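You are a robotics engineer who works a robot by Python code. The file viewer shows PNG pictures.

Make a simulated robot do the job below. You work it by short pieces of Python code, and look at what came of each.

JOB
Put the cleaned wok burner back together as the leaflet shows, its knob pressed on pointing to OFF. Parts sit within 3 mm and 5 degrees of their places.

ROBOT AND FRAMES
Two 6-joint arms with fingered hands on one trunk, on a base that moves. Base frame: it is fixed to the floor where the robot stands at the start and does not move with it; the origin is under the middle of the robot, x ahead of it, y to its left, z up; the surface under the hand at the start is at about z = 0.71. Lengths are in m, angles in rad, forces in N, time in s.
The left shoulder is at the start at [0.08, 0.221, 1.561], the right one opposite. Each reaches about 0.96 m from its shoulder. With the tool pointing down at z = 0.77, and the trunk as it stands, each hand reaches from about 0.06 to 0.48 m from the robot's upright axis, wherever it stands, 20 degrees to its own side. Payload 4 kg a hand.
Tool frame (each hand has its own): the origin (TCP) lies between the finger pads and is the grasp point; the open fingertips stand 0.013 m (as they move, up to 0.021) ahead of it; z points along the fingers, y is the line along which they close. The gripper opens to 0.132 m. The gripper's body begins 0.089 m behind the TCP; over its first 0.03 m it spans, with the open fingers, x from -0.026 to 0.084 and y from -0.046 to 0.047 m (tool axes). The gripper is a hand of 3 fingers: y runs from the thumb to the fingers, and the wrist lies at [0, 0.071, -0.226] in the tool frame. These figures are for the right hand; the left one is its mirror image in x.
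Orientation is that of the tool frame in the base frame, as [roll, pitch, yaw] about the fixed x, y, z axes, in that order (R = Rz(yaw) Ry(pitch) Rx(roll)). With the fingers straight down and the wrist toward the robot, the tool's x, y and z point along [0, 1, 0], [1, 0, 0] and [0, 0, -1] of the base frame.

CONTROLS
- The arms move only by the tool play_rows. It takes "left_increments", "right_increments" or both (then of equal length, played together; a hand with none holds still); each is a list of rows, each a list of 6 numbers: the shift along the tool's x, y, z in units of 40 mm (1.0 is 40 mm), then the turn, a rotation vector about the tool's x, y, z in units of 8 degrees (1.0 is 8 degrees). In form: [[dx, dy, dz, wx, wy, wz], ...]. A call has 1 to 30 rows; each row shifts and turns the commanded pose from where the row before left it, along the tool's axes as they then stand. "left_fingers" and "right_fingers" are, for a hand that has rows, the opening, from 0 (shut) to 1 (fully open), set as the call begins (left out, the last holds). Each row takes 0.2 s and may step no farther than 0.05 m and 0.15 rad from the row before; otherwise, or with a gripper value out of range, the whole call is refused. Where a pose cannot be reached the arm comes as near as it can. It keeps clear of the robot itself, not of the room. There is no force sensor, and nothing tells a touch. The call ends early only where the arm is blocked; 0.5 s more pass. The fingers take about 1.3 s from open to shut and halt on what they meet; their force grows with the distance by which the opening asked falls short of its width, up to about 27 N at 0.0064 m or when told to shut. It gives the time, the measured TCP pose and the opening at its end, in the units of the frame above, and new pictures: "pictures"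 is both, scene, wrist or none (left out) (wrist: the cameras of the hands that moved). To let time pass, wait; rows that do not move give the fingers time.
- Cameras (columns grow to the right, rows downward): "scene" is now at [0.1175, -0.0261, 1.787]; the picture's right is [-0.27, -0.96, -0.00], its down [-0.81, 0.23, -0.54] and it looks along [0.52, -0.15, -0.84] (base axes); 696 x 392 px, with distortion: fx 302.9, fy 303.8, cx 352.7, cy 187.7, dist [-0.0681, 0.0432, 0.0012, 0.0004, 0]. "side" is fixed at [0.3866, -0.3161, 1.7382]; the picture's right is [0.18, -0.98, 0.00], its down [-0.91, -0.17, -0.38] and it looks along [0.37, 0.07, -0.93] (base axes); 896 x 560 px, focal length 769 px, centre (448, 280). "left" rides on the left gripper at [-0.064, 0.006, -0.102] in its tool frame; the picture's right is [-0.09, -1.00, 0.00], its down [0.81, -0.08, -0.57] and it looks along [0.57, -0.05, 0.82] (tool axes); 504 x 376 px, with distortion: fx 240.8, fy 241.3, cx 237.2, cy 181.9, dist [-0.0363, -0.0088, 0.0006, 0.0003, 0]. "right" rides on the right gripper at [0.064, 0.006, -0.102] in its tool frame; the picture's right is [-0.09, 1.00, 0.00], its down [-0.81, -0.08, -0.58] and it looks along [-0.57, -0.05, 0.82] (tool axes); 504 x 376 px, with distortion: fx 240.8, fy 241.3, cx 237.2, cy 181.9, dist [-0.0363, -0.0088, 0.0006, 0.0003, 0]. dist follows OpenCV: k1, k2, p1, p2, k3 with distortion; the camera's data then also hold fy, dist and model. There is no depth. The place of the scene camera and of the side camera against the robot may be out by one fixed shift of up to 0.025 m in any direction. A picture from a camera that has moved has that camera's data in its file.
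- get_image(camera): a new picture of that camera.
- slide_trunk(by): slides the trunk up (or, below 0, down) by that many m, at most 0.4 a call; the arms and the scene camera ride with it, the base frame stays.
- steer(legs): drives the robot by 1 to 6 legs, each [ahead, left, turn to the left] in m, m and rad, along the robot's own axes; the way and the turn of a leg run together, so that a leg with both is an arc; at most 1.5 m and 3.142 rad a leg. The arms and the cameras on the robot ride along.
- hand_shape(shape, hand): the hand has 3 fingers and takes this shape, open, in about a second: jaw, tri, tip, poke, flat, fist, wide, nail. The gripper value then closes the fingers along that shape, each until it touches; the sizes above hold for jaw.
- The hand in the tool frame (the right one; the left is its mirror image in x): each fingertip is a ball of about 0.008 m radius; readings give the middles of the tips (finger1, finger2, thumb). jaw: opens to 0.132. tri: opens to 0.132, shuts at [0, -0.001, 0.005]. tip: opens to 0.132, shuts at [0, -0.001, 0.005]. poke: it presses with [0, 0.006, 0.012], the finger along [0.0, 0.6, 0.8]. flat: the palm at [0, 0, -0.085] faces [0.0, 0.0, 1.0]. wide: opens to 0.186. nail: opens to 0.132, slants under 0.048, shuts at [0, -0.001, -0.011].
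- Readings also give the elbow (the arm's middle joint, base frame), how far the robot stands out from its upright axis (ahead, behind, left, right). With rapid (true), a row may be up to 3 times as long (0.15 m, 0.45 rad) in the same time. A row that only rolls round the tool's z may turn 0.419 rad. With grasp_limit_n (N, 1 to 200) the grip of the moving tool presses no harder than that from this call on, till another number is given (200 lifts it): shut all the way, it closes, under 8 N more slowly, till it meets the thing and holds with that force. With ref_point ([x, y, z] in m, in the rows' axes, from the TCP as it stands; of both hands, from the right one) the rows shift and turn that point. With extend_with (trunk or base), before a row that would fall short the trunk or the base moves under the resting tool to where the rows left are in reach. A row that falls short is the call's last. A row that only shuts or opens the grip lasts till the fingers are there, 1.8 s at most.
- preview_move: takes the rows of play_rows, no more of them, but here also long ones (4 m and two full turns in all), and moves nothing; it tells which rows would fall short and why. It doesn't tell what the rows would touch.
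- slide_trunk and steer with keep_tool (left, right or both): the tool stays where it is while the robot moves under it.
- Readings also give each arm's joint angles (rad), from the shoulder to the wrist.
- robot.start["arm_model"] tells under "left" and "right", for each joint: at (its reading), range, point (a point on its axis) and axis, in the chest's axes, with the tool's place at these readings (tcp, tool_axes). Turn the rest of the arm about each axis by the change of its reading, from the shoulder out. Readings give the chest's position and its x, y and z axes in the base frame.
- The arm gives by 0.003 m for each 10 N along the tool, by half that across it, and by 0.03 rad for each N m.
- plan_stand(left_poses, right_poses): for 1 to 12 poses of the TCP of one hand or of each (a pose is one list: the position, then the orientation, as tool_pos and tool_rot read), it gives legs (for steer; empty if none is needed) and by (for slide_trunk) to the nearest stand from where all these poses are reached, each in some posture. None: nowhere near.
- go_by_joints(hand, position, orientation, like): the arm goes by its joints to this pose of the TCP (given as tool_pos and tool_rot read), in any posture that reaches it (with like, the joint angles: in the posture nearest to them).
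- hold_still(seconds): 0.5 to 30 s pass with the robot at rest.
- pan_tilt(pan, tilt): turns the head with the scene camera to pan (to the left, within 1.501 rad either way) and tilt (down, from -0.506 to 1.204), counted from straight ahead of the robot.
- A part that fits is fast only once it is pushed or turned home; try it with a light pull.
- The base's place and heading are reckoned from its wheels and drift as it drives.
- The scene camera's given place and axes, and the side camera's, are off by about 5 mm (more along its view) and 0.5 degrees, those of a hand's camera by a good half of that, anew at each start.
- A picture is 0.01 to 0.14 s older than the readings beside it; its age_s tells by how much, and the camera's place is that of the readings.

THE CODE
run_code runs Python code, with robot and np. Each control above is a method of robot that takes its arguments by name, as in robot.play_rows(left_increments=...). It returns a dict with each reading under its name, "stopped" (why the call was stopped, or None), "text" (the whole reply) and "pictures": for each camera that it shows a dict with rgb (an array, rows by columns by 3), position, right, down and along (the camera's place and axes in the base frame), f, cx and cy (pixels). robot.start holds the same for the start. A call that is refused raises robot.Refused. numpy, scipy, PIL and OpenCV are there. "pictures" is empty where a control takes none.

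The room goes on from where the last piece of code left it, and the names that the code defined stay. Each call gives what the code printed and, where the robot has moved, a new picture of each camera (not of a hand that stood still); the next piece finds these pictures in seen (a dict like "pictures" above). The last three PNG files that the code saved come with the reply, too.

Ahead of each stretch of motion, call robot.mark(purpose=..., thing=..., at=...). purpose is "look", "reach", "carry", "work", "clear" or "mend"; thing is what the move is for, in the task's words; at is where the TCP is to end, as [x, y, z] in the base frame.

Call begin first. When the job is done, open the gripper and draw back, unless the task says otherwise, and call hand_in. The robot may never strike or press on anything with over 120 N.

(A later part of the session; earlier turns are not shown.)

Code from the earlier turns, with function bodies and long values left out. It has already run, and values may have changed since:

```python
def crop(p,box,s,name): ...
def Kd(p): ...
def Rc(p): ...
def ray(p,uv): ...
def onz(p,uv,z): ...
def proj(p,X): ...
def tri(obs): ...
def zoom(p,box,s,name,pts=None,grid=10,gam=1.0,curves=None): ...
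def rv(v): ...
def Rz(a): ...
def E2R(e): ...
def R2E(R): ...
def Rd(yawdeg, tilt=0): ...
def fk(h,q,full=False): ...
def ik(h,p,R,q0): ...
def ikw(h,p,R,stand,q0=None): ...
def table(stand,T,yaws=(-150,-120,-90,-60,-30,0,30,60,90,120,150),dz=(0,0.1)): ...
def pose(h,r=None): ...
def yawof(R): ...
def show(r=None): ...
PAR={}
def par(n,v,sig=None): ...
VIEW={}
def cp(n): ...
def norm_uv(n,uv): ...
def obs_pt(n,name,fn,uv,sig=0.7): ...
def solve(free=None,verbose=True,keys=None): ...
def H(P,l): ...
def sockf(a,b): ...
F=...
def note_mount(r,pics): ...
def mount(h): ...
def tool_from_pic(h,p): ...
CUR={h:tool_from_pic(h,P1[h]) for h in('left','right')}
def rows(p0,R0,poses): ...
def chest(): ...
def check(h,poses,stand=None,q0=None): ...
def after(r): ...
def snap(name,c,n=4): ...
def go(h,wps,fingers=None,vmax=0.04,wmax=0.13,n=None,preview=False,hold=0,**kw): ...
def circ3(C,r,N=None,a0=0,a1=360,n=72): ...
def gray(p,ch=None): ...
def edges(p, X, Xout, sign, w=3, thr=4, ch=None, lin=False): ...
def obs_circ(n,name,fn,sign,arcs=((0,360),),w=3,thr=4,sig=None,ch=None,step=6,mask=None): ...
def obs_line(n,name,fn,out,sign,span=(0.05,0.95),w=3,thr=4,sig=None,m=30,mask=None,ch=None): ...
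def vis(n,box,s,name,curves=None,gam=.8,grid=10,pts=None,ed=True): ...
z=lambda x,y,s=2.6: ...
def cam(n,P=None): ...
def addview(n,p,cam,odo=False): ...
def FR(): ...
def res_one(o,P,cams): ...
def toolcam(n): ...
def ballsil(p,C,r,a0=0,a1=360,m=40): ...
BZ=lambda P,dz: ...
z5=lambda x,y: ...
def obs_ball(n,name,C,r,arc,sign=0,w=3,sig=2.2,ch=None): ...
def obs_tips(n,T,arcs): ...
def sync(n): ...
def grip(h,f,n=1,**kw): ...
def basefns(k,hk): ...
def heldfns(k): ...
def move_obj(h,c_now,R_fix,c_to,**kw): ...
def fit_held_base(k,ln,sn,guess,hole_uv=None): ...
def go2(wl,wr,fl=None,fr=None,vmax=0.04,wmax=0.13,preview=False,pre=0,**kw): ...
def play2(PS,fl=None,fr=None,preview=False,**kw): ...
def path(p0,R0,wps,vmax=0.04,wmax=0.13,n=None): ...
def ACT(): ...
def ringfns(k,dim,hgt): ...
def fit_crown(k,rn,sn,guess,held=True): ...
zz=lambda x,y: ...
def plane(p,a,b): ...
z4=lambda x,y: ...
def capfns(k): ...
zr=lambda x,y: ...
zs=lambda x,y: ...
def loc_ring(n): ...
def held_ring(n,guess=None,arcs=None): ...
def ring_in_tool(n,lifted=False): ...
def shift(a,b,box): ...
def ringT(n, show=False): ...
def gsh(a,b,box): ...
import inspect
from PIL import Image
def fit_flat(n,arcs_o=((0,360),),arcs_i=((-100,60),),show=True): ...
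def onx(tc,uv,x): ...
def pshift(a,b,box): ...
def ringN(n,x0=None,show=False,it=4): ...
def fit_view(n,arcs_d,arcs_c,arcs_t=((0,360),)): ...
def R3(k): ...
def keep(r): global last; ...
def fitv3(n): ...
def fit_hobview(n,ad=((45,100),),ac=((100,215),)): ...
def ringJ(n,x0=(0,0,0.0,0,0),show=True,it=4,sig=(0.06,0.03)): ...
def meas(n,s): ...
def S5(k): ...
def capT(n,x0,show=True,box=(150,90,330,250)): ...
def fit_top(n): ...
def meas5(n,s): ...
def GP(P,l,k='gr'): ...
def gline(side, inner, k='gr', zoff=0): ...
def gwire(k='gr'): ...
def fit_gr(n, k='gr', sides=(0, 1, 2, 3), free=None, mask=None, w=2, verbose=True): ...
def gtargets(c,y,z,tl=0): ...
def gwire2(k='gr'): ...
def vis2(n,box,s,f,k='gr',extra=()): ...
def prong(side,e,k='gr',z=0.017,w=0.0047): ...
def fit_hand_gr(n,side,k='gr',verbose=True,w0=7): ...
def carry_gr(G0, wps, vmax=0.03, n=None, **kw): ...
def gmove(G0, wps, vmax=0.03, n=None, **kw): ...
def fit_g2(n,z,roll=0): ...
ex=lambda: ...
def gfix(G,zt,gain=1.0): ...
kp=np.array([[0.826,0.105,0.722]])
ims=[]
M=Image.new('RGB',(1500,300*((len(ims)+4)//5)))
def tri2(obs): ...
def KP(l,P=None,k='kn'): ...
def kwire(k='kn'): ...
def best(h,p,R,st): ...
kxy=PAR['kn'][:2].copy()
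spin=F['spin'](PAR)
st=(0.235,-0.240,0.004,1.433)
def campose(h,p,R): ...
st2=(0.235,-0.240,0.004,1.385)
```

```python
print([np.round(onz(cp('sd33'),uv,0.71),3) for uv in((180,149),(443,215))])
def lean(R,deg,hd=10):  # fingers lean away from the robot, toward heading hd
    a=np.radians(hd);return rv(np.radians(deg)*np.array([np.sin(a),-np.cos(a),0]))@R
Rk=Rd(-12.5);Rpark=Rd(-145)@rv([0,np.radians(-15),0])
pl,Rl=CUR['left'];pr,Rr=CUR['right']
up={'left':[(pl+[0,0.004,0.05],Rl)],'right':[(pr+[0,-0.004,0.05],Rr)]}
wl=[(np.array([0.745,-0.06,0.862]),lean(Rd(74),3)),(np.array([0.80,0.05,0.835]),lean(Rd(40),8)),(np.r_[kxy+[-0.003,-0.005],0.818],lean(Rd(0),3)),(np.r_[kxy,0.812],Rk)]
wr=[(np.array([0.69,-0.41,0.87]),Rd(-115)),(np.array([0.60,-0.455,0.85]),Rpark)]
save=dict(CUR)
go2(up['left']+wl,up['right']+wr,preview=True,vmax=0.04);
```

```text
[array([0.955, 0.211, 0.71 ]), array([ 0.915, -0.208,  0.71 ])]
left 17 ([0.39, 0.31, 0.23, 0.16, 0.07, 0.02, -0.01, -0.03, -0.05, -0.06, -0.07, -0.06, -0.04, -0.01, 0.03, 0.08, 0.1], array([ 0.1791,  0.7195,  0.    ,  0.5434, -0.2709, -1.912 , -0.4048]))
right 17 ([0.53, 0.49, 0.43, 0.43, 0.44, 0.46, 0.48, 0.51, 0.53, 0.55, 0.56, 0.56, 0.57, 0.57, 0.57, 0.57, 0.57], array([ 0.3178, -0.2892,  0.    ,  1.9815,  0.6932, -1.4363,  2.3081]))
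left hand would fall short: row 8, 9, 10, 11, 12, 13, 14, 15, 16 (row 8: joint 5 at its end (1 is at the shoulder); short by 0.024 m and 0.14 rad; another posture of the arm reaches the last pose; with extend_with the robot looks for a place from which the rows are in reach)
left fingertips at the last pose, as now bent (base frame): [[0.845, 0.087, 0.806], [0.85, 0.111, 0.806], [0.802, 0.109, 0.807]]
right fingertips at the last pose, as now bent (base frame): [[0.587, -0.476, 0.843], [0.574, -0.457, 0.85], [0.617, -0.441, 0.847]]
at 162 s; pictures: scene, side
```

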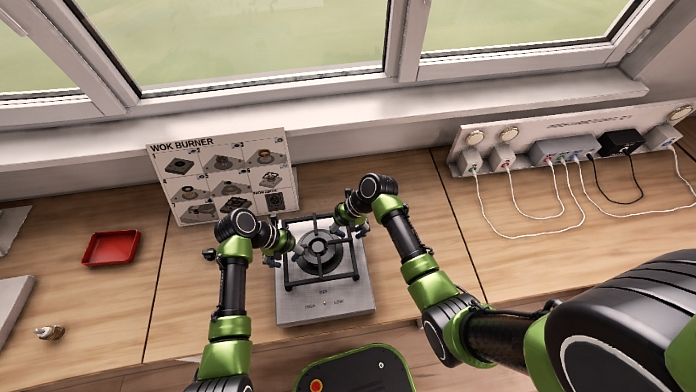

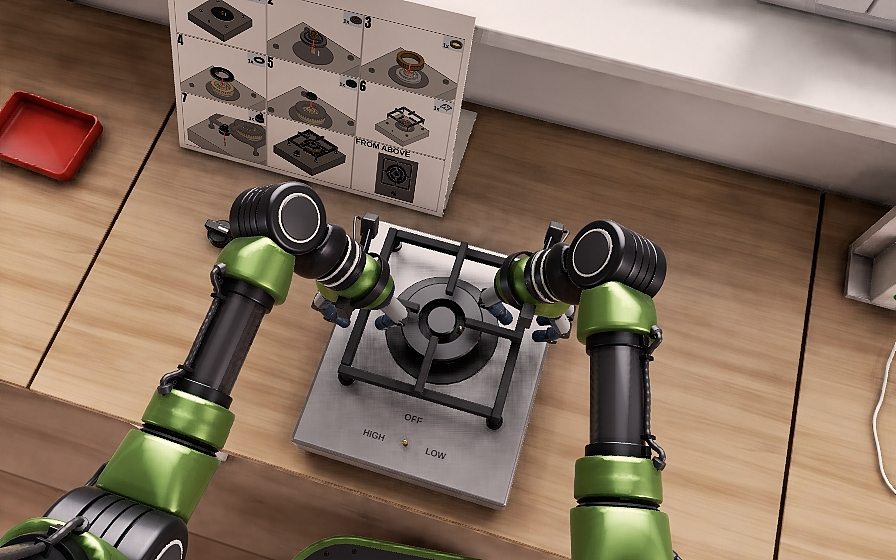

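```python
wl=[(np.array([0.735,-0.07,0.855]),lean(Rd(80),6)),(np.array([0.795,0.04,0.82]),lean(Rd(48),12)),(np.r_[kxy+[-0.003,-0.012],0.811],lean(Rd(8),6)),(np.r_[kxy,0.812],Rk)]
PS=go2(up['left']+wl,up['right']+wr,preview=True,vmax=0.04);print(np.array([q[0] for q in PS['left']]))
```

```text
left 18 ([0.39, 0.31, 0.28, 0.25, 0.19, 0.15, 0.12, 0.09, 0.06, 0.03, 0.01, 0.0, 0.01, 0.02, 0.03, 0.06, 0.08, 0.1], array([ 0.1791,  0.7195,  0.    ,  0.5434, -0.2709, -1.912 , -0.4048]))
right 18 ([0.53, 0.49, 0.44, 0.43, 0.44, 0.46, 0.48, 0.5, 0.52, 0.54, 0.55, 0.56, 0.57, 0.57, 0.57, 0.57, 0.57, 0.57], array([ 0.3178, -0.2892,  0.    ,  1.9815,  0.6932, -1.4363,  2.3081]))
every row is in reach
left fingertips at the last pose, as now bent (base frame): [[0.845, 0.087, 0.806], [0.85, 0.111, 0.806], [0.801, 0.109, 0.807]]
right fingertips at the last pose, as now bent (base frame): [[0.587, -0.476, 0.843], [0.574, -0.457, 0.849], [0.618, -0.441, 0.847]]
[[ 0.7059 -0.1429  0.822 ]
 [ 0.7059 -0.1404  0.8554]
 [ 0.7191 -0.1055  0.857 ]
 [ 0.7352 -0.0696  0.855 ]
 [ 0.7527 -0.0354  0.8481]
 [ 0.7674 -0.0088  0.8387]
 [ 0.7794  0.0123  0.83  ]
 [ 0.7895  0.03    0.8229]
 [ 0.7976  0.0449  0.819 ]
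 [ 0.8045  0.0576  0.8165]
 [ 0.8106  0.0684  0.8143]
 [ 0.8156  0.0776  0.8127]
 [ 0.8195  0.0855  0.8115]
 [ 0.8222  0.092   0.811 ]
 [ 0.8238  0.0973  0.811 ]
 [ 0.825   0.1017  0.8112]
 [ 0.8255  0.1043  0.8117]
 [ 0.8255  0.105   0.812 ]]
at 162 s; pictures: scene, side
```

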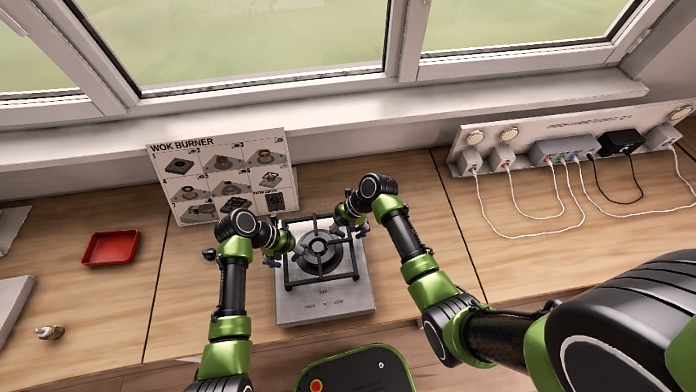

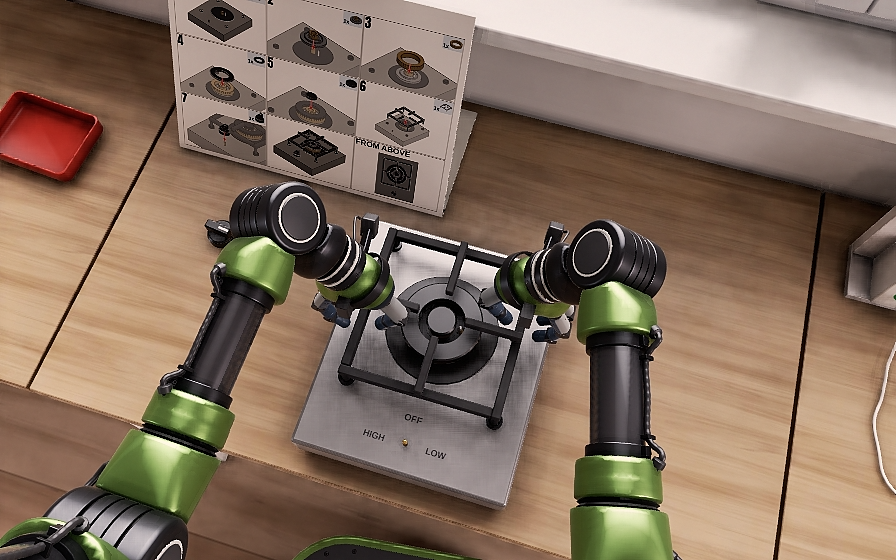

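```python
wl=[(np.array([0.735,-0.065,0.85]),lean(Rd(81),6)),(np.array([0.795,0.045,0.795]),lean(Rd(50),12)),(np.r_[kxy+[-0.002,-0.012],0.796],lean(Rd(9),6)),(np.r_[kxy,0.812],Rk)]
go2(up['left']+wl,up['right']+wr,preview=True,vmax=0.04)
r=go2(up['left'],up['right'],vmax=0.025)
robot.mark(purpose='reach',thing='knob',at=[float(kxy[0]),float(kxy[1]),0.737])
r=go2(wl,wr,fl=0.27,fr=1.0,vmax=0.04);print(r['chest position'],r['left_joint angles'])
snap('L25','left',8);snap('R74','right',8);snap('sd40','side',8)
uv=proj(cp('L25'),PAR['kn'][None,:3])[0].astype(int)
vis('L25',(uv[0]-55,uv[1]-45,uv[0]+55,uv[1]+65),10,'a.png',gam=.55,curves=kwire())
uv=proj(cp('R74'),spin[None])[0].astype(int)
vis('R74',(uv[0]-50,uv[1]-50,uv[0]+50,uv[1]+50),10,'b.png',gam=.7,curves=[np.array([spin,spin*[1,1,0]+[0,0,0.7677]]),circ3(spin,0.003)]);
```

```text
left 18 ([0.39, 0.31, 0.29, 0.27, 0.23, 0.2, 0.18, 0.17, 0.13, 0.1, 0.08, 0.07, 0.08, 0.09, 0.09, 0.09, 0.09, 0.1], array([ 0.1791,  0.7195,  0.    ,  0.5434, -0.2709, -1.9121, -0.4048]))
right 18 ([0.53, 0.49, 0.44, 0.43, 0.44, 0.46, 0.48, 0.5, 0.52, 0.54, 0.55, 0.56, 0.57, 0.57, 0.57, 0.57, 0.57, 0.57], array([ 0.3178, -0.2892,  0.    ,  1.9815,  0.6932, -1.4363,  2.3081]))
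every row is in reach
left fingertips at the last pose, as now bent (base frame): [[0.845, 0.087, 0.806], [0.85, 0.111, 0.806], [0.801, 0.109, 0.807]]
right fingertips at the last pose, as now bent (base frame): [[0.587, -0.476, 0.843], [0.574, -0.457, 0.849], [0.618, -0.441, 0.847]]
left t 163.8 at [ 0.7061 -0.141   0.8557] yaw 83.75 z [-0.0189  0.0102 -0.9998] err mm [ 0.2 -1.9 -2.5] w 0.0291
right t 163.8 at [ 0.7358 -0.3492  0.8552] yaw -95.91 z [-0.0133  0.0109 -0.9999] err mm [-0.7  0.2 -0.3] w 0.029
left t 167.7 at [0.8247 0.1065 0.8125] yaw -12.34 z [-0.0011 -0.0055 -1.    ] err mm [-0.8  1.5  0.5] w 0.0346
right t 167.7 at [ 0.5982 -0.4575  0.851 ] yaw -144.87 z [-0.1427  0.2097 -0.9673] err mm [-1.8 -2.5  1. ] w 0.1311
[0.2359, -0.2403, 1.4328] [0.187, 0.709, 0.0, 0.581, -0.271, -1.932, -0.419]
at 168 s; pictures: scene, right, left, side, a.png, b.png
```

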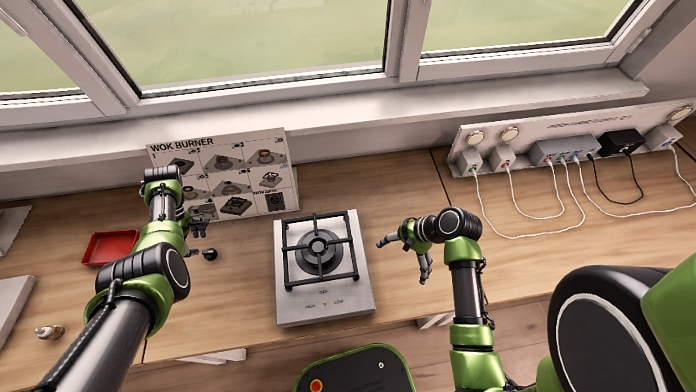

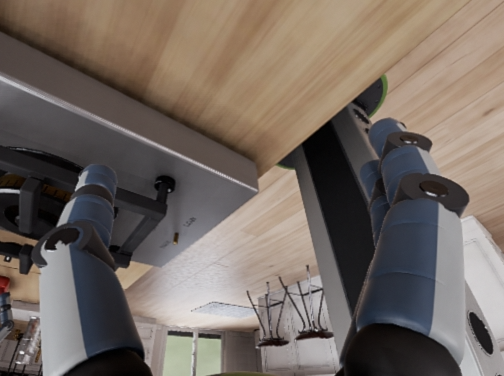

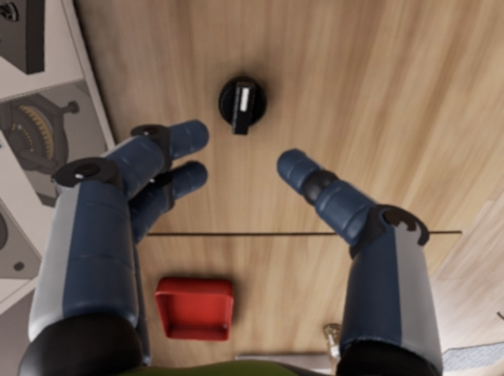

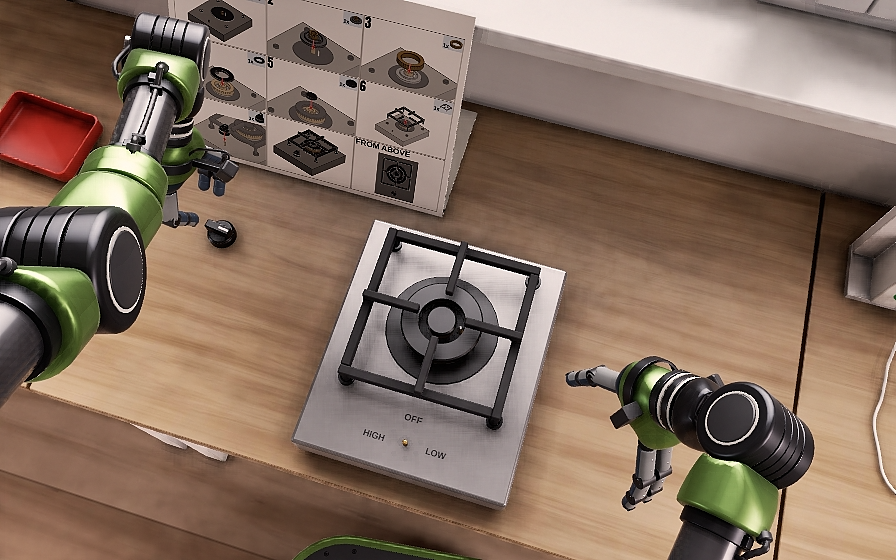

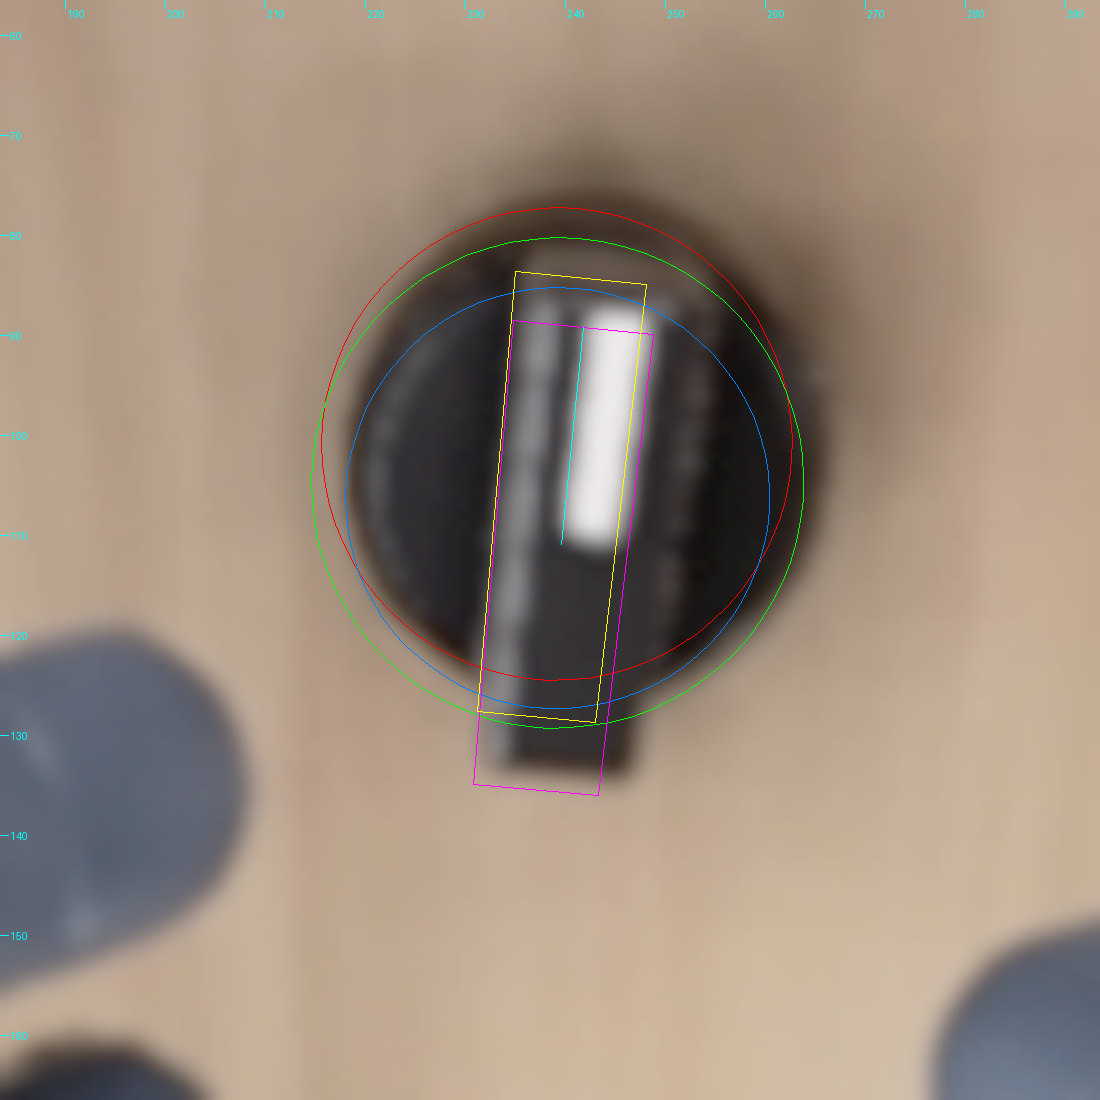

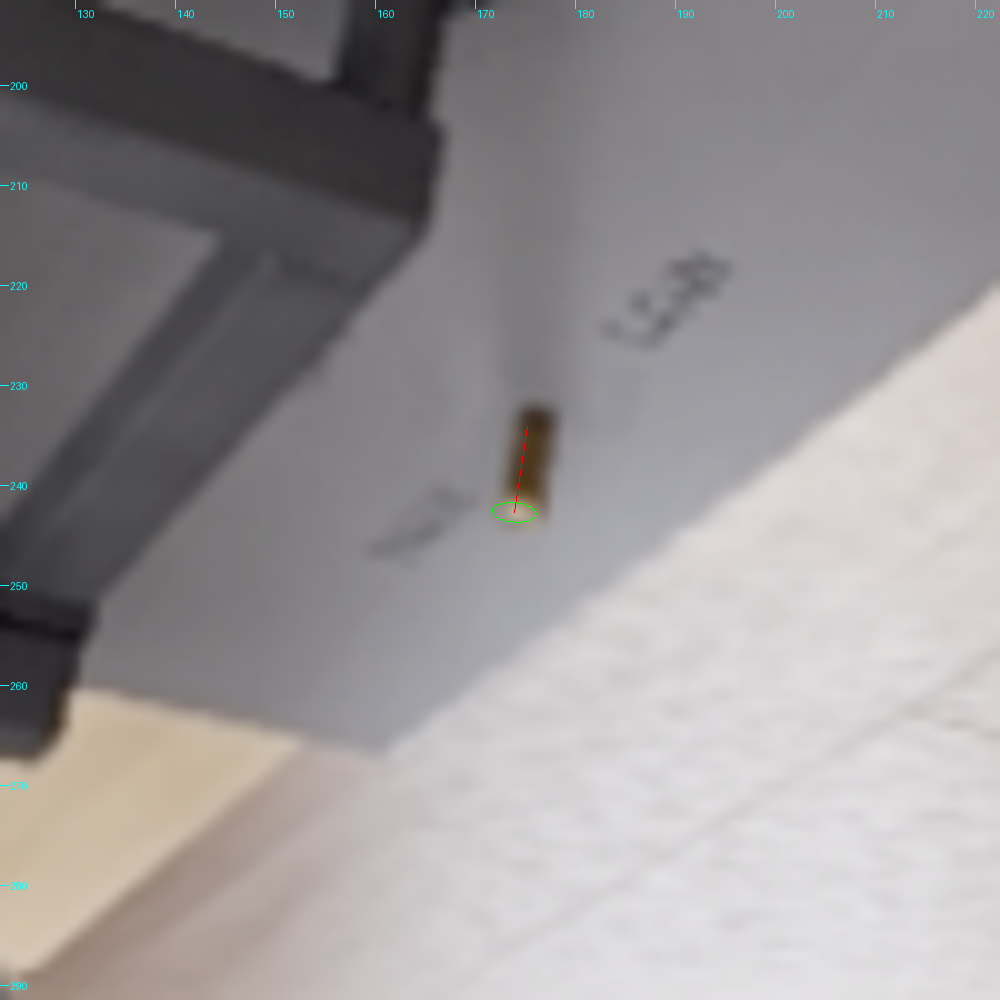

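```python
par('kn',[0.8235,0.1045,0.71,np.radians(-102.5)],[0.01,0.01,0.001,0.1]);par('kns',[0.020,0.014,0.029,0.0178,0.006],0.004);par('knt',[0.0185],0.003)
def KC(kind,k='kn'):
    def f(P):
        r,hb,hr,L,w=P['kns'];c=P[k][:3]
        return {'bot':(c,r),'top':(c+[0,0,hb-0.0015],P['knt'][0])}[kind]
    return f
def KL(kind,k='kn'):
    def f(P):
        r,hb,hr,L,w=P['kns'];z=hr-0.0005
        a,b={'sl':([-L,w,z],[L,w,z]),'sr':([-L,-w,z],[L,-w,z]),'tail':([-L,-w,z],[-L,w,z]),'ml':([0.002,0.0022,hr],[L,0.0022,hr]),'mr':([0.002,-0.0022,hr],[L,-0.0022,hr])}[kind]
        return KP(a,P,k),KP(b,P,k)
    return f
for it in range(3):
    w=4-it;Q=Rz(PAR['kn'][3]);ex_,ey_=Q[:,0],Q[:,1]
    c=[obs_circ('L25','kb',KC('bot'),1,arcs=((-170,-20),),w=w,thr=2,step=12),obs_circ('L25','kt',KC('top'),1,arcs=((5,48),(108,150)),w=w,thr=2,step=8),
       obs_line('L25','ktail',KL('tail'),-ex_,1,span=(0.2,0.8),w=w,m=5),obs_line('L25','kml',KL('ml'),ey_,-1,span=(0.15,0.85),w=w,m=8),obs_line('L25','kmr',KL('mr'),-ey_,-1,span=(0.15,0.85),w=w,m=8),
       obs_line('L25','ksl',KL('sl'),ey_,1,span=(0.02,0.14),w=w,m=4,thr=2),obs_line('L25','ksr',KL('sr'),-ey_,1,span=(0.02,0.14),w=w,m=4,thr=2),
       obs_circ('sd40','kb',KC('bot'),1,arcs=((170,290),),w=2,thr=4,step=12),obs_circ('sd40','kt',KC('top'),1,arcs=((-50,10),(115,145)),w=2,thr=4,step=10),obs_line('sd40','ktail',KL('tail'),-ex_,1,span=(0.2,0.8),w=2,m=4),
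       obs_line('sd40','kml',KL('ml'),ey_,-1,span=(0.15,0.85),w=2,m=6),obs_line('sd40','kmr',KL('mr'),-ey_,-1,span=(0.15,0.85),w=2,m=6),
       obs_circ('R65','kb',KC('bot'),1,arcs=((-160,-60),),w=2,thr=4,step=12),obs_circ('R65','kt',KC('top'),1,arcs=((0,40),(120,170)),w=2,thr=4,step=10),obs_line('R65','ktail',KL('tail'),-ex_,1,span=(0.2,0.8),w=2,m=4)]
    solve(['kn','kns','knt','v_L25','v_R65'],it==2,keys=lambda q:q[1][0]=='k')
print(c,np.degrees(PAR['kn'][3]))
def kwire(k='kn'):
    r,hb,hr,L,w=PAR['kns'];top=[[L,w,hr],[L,-w,hr],[-L,-w,hr],[-L,w,hr],[L,w,hr]]
    return [circ3(*KC('bot',k)(PAR)),circ3(*KC('top',k)(PAR)),KP(top,k=k),KP([[0.002,0,hr],[L,0,hr]],k=k)]
vis('L25',(200,60,290,150),11,'a.png',gam=.55,curves=kwire());vis('sd40',(195,208,247,260),18,'b.png',gam=.6,grid=5,curves=kwire());vis('R65',(45,165,95,215),16,'c.png',gam=.5,grid=5,curves=kwire());
```

```text
kn [ 0.8245  0.104   0.7097 -1.7852] +- [0.4 0.4 0.7 5.3]
kns [0.0194 0.0147 0.0311 0.0185 0.0051] +- [0.2 0.6 0.6 0.3 0.1]
knt [0.0194] +- [0.2]
v_L25 [ 0.0016  0.0003  0.0009  0.0008 -0.0001 -0.0007] +- [0.4 0.4 0.6 1.6 1.6 1.8]
v_R65 [-0.0003 -0.0002 -0.     -0.0003  0.0007  0.0008] +- [0.6 0.6 0.6 1.2 1.6 1.5]
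L25/kb 0.49; L25/kt 0.33; L25/ktail 0.12; L25/kml 0.34; L25/kmr 0.16; L25/ksl 0.25; L25/ksr 0.22; sd40/kb 0.23; sd40/kt 0.59; sd40/ktail 0.28; sd40/kml 0.38; sd40/kmr 0.26; R65/kb 0.49; R65/kt 0.30; R65/ktail 0.05
[12, 10, 5, 8, 8, 4, 4, 10, 9, 4, 6, 6, 8, 9, 4] -102.28689289173566
at 168 s; pictures: a.png, b.png, c.png
```

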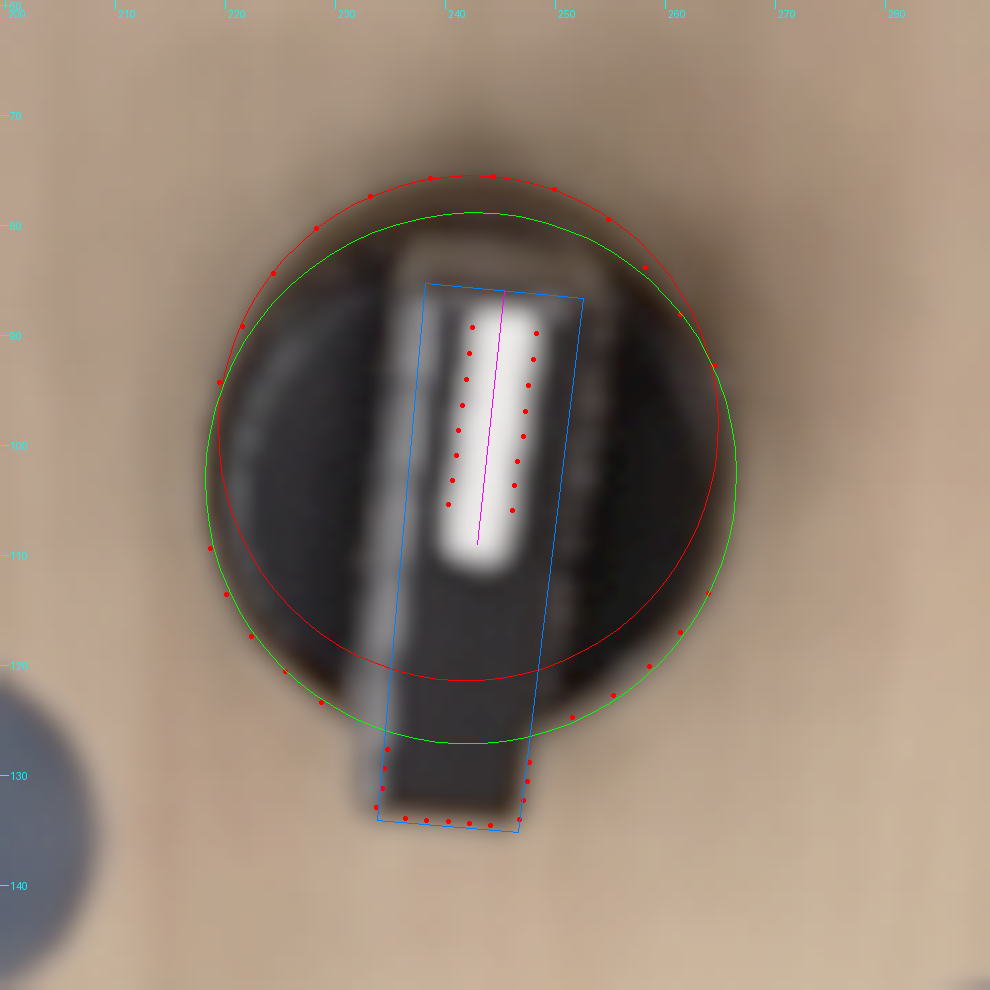

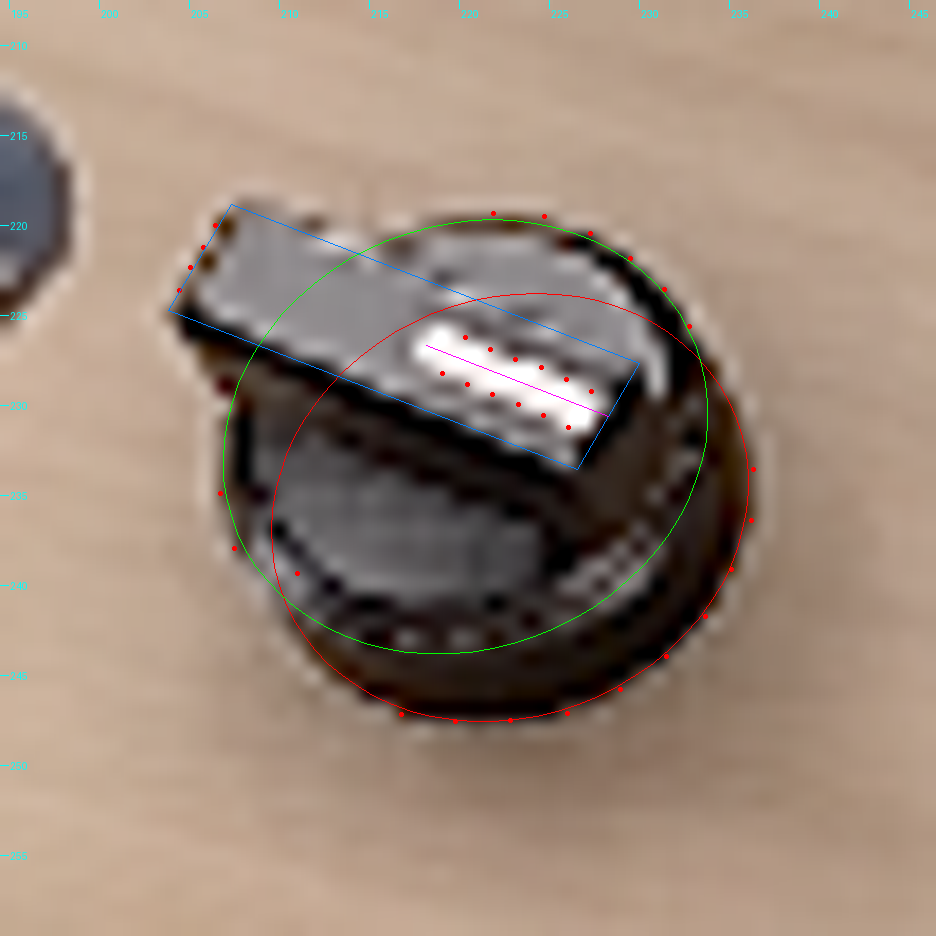

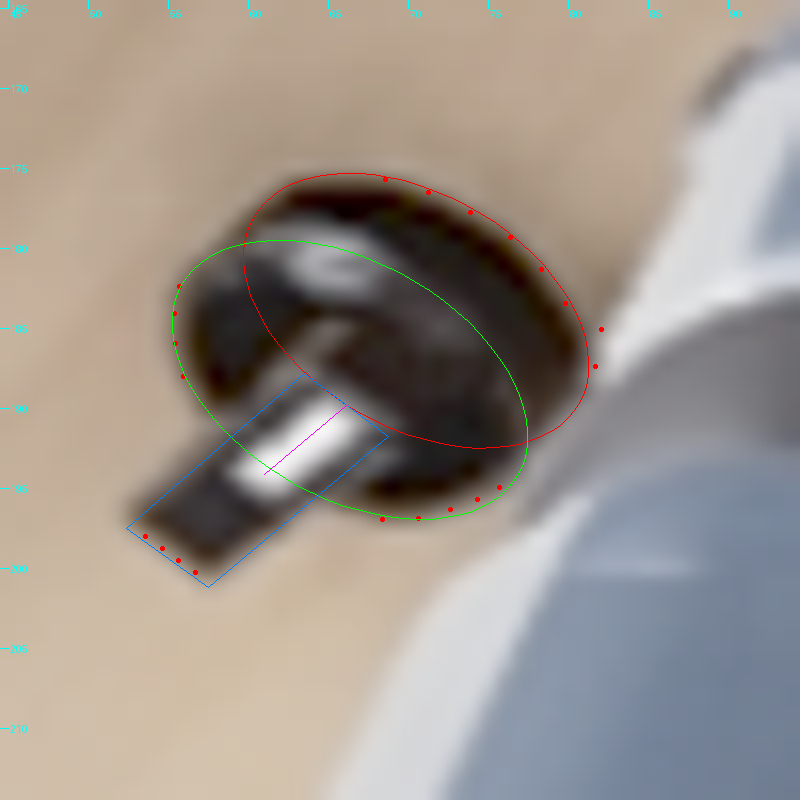

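```python
r=after(robot.slide_trunk(by=-0.0725));print(r['chest position'],r['left_tool_pos'],r['right_tool_pos'])
snap('L26','left',8);snap('sd41','side',4)
def fit_kview(n,free=None,k='kn',w0=6):
    for it in range(3):
        w=max(2,w0-2*it);Q=Rz(PAR[k][3]);ex_,ey_=Q[:,0],Q[:,1];a0=np.degrees(PAR[k][3])
        c=[obs_circ(n,'kb',KC('bot',k),1,arcs=((a0-55,a0+55),),w=w,thr=2,step=8),obs_circ(n,'kt',KC('top',k),1,arcs=((a0+115,a0+142),(a0-142,a0-115)),w=w,thr=2,step=6),
           obs_line(n,'ktail',KL('tail',k),-ex_,1,span=(0.2,0.8),w=w,m=5),obs_line(n,'kml',KL('ml',k),ey_,-1,span=(0.15,0.85),w=w,m=10),obs_line(n,'kmr',KL('mr',k),-ey_,-1,span=(0.15,0.85),w=w,m=10)]
        solve(free or ['v_'+n],it==2,keys=lambda q:q[0]==n and q[1][0]=='k')
    print(c)
fit_kview('L26');p,R=sync('L26');print(p,yawof(R),'knob bottom in tool',R.T@(PAR['kn'][:3]-p))
vis('L26',(160,80,330,230),7,'a.png',gam=.55,curves=kwire());
```

```text
[0.235, -0.24, 1.3623] [0.8251, 0.1069, 0.7413] [0.5994, -0.456, 0.778]
v_L26 [ 0.0015 -0.0007  0.0001  0.0005  0.0017  0.0008] +- [0.2 0.3 0.3 1.7 1.6 1.8]
L26/kb 0.54; L26/kt 0.38; L26/ktail 0.11; L26/kml 0.98; L26/kmr 0.30
[13, 8, 5, 10, 10]
[0.8261 0.1064 0.742 ] -12.230288644936222 knob bottom in tool [-0.0027 -0.0011  0.0323]
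at 169 s; pictures: scene, right, left, side, a.png
```

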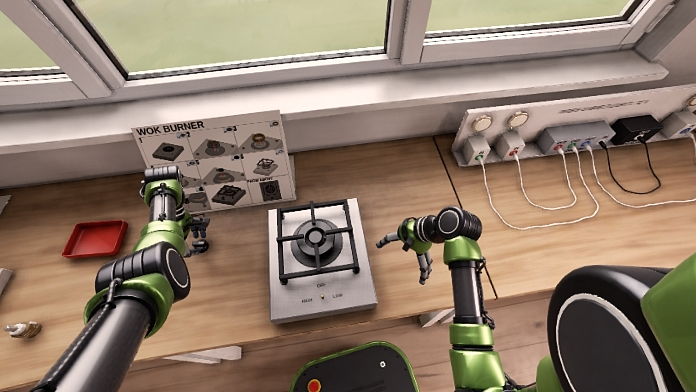

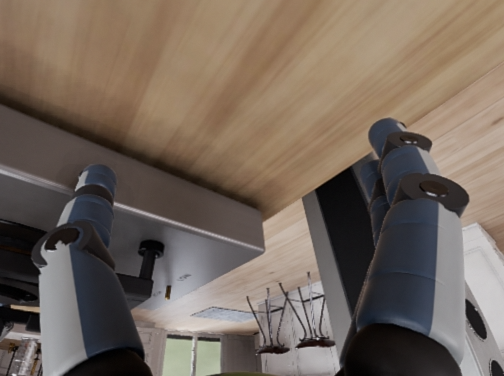

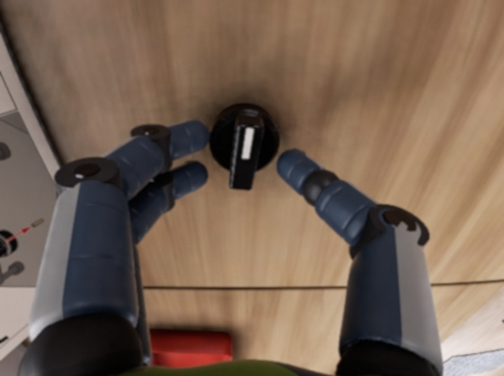

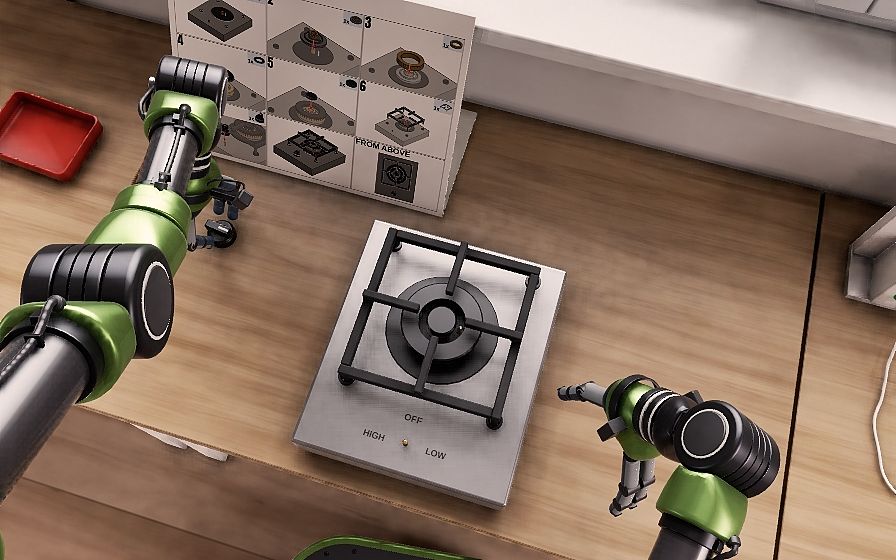

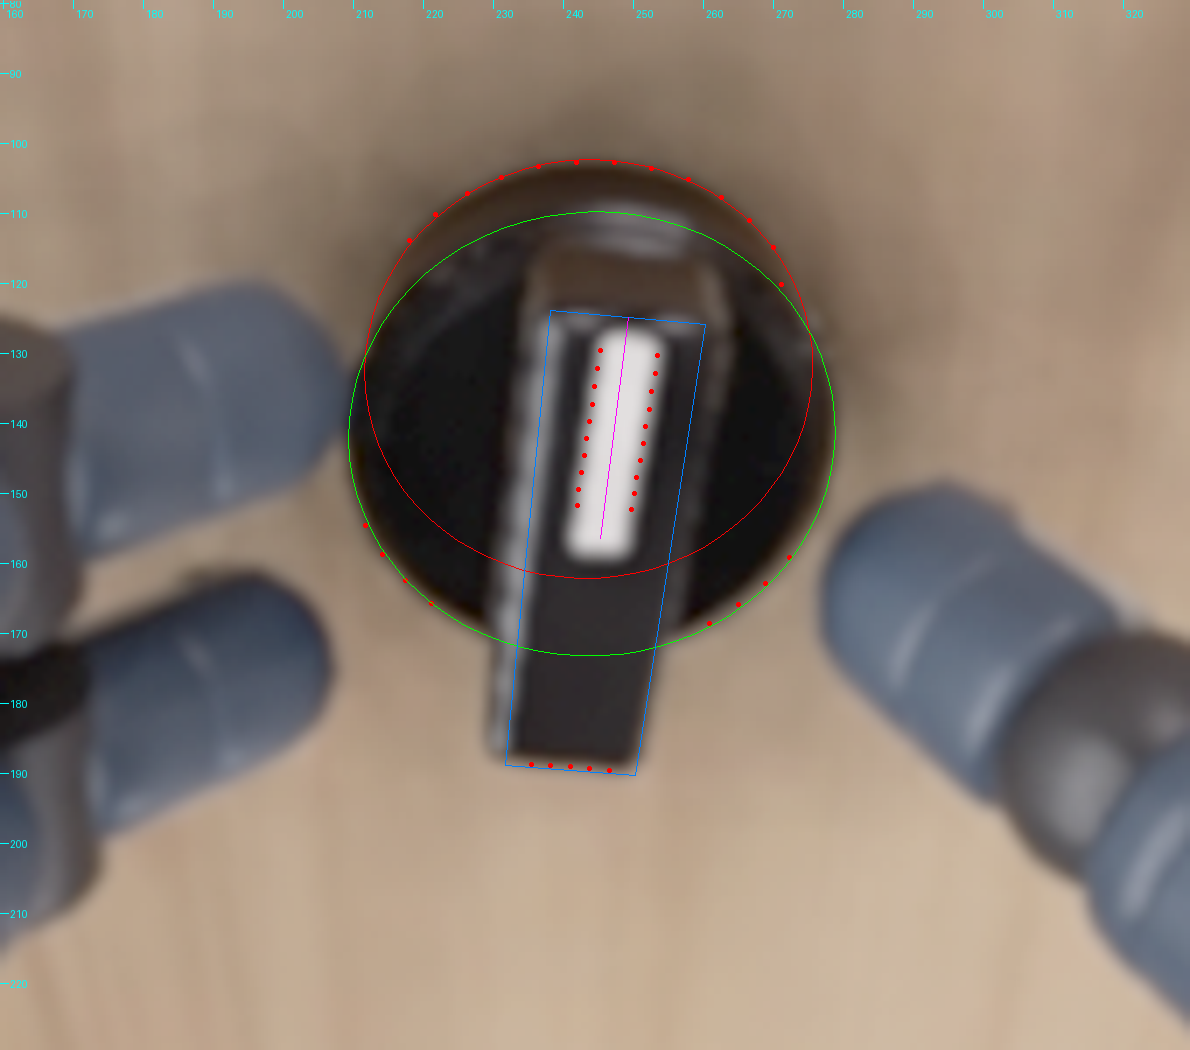

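```python
p,R=CUR['left']
r=go('left',[(p+R@np.array([-0.0025,-0.0009,0.0026]),R)],n=2)
snap('L27','left',6);fit_kview('L27');p,R=sync('L27');kt=R.T@(PAR['kn'][:3]-p);print('knob bottom in tool',kt)
if 0.0283<kt[2]<0.0315:
    r=grip('left',0,n=1,grasp_limit_n=22)
    snap('L28','left',8);snap('sd42','side',4)
    vis('L28',(160,80,330,230),7,'a.png',gam=.55,curves=kwire())
```

```text
left t 169.9 at [0.8244 0.1056 0.7378] yaw -12.24 z [-0.0008 -0.0036 -1.    ] err mm [-0.3  1.5 -1.6] w 0.0346
v_L27 [ 0.0008 -0.0005  0.0012  0.0009  0.0019  0.0009] +- [0.2 0.3 0.3 1.7 1.6 1.8]
L27/kb 0.56; L27/kt 0.34; L27/ktail 0.09; L27/kml 0.96; L27/kmr 0.35
[13, 8, 5, 10, 10]
knob bottom in tool [-0.0013 -0.0002  0.0294]
t 171.0 w 0.0141 tips [[-0.0125, 0.0163, 0.006], [0.0119, 0.0166, 0.0055], [-0.0003, -0.0171, 0.0051]] at [0.8229 0.105  0.7402]
at 171 s; pictures: scene, left, side, a.png
```

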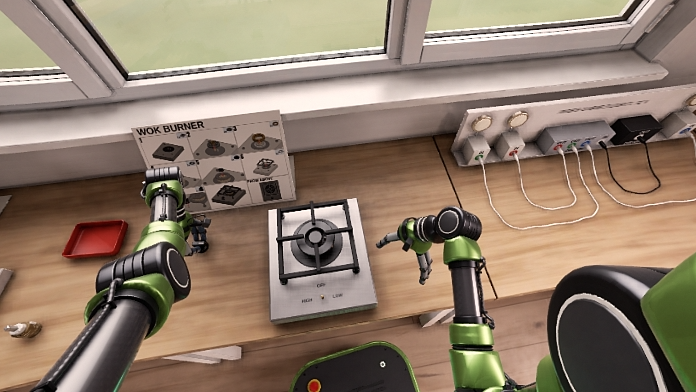

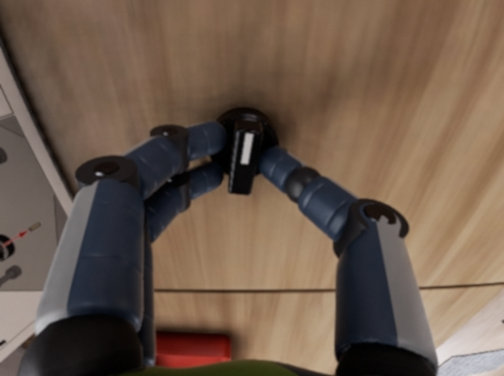

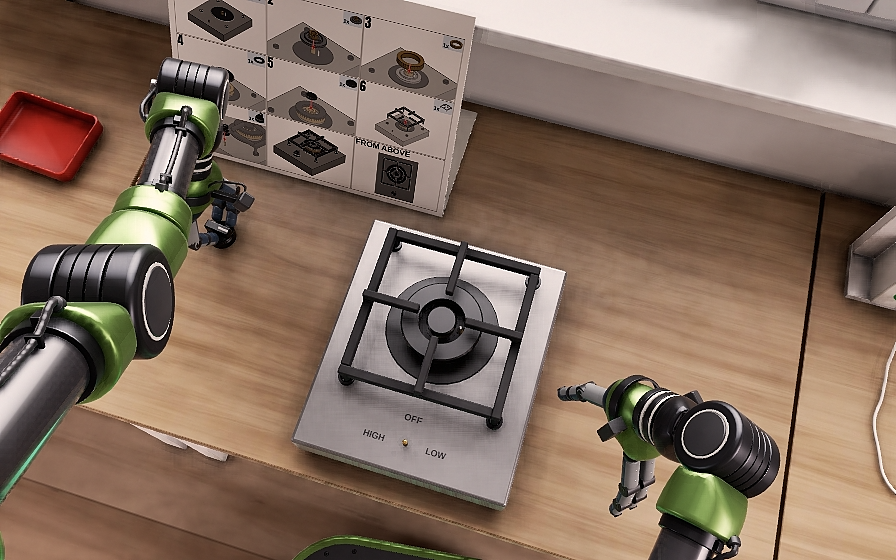

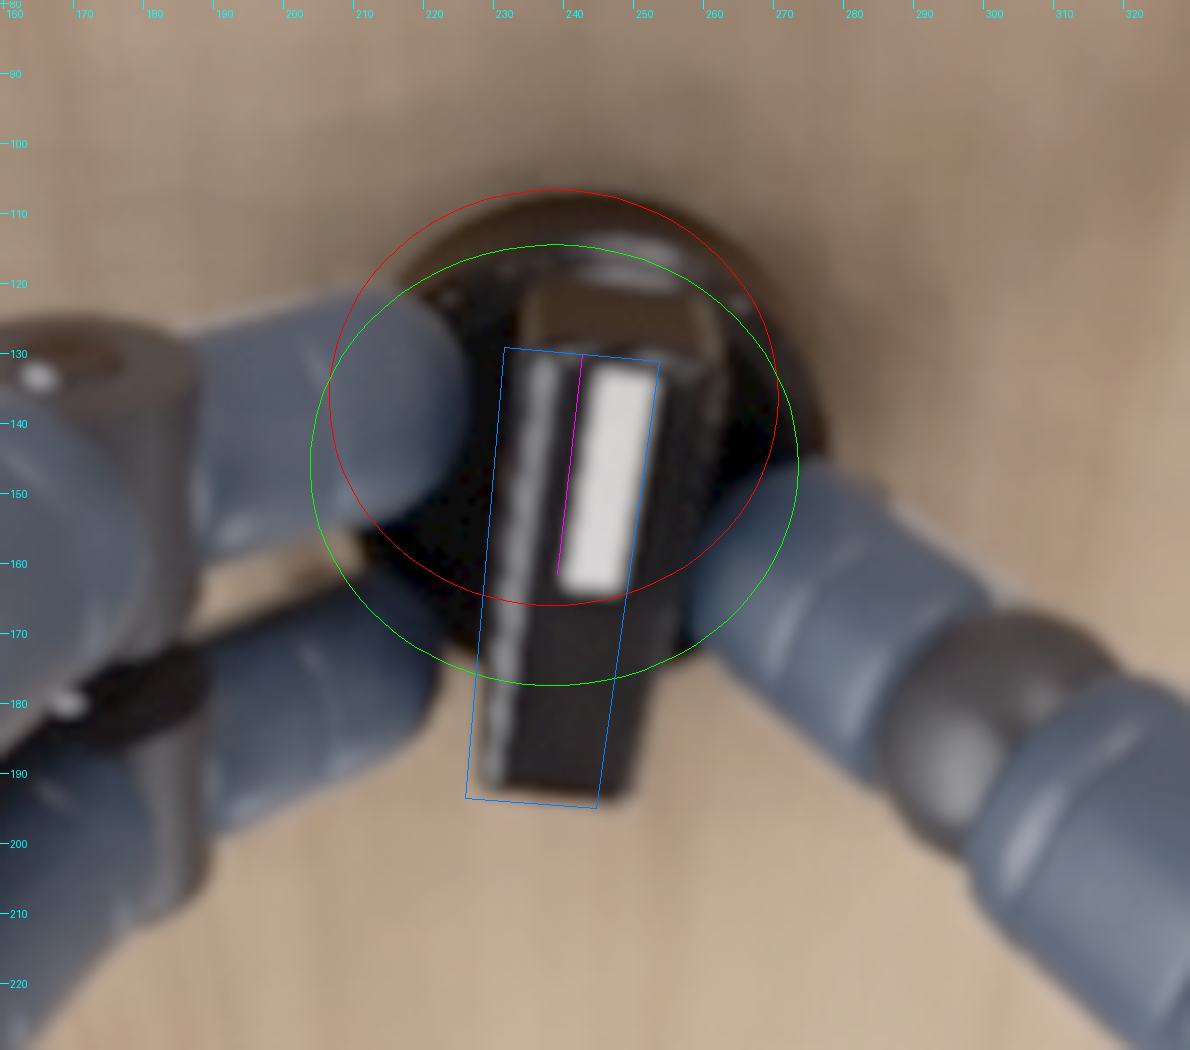

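```python
r=after(robot.play_rows(left_increments=[[0,0,-0.0022/0.04,0,0,0],[0.]*6,[0.]*6],left_fingers=0,pictures='wrist'));print(r['time'],r['left_grip_width'],r['left_fingertips'],r['left_tool_pos'])
snap('L29','left',8);snap('sd43','side',4)
print(pshift('L28','L29',(232,125,262,198)),pshift('sd42','sd43',(215,228,240,250)))
vis('L29',(160,80,330,230),7,'a.png',gam=.5,curves=None);
```

```text
172.2 0.0134 [[-0.0119, 0.0136, 0.0047], [0.0125, 0.0128, 0.0044], [0.0001, -0.0132, 0.0031]] [0.8217, 0.1027, 0.7416]
[-2.67  0.05  0.96] [-0.25 -0.59  0.85]
at 172 s; pictures: scene, side, a.png
```

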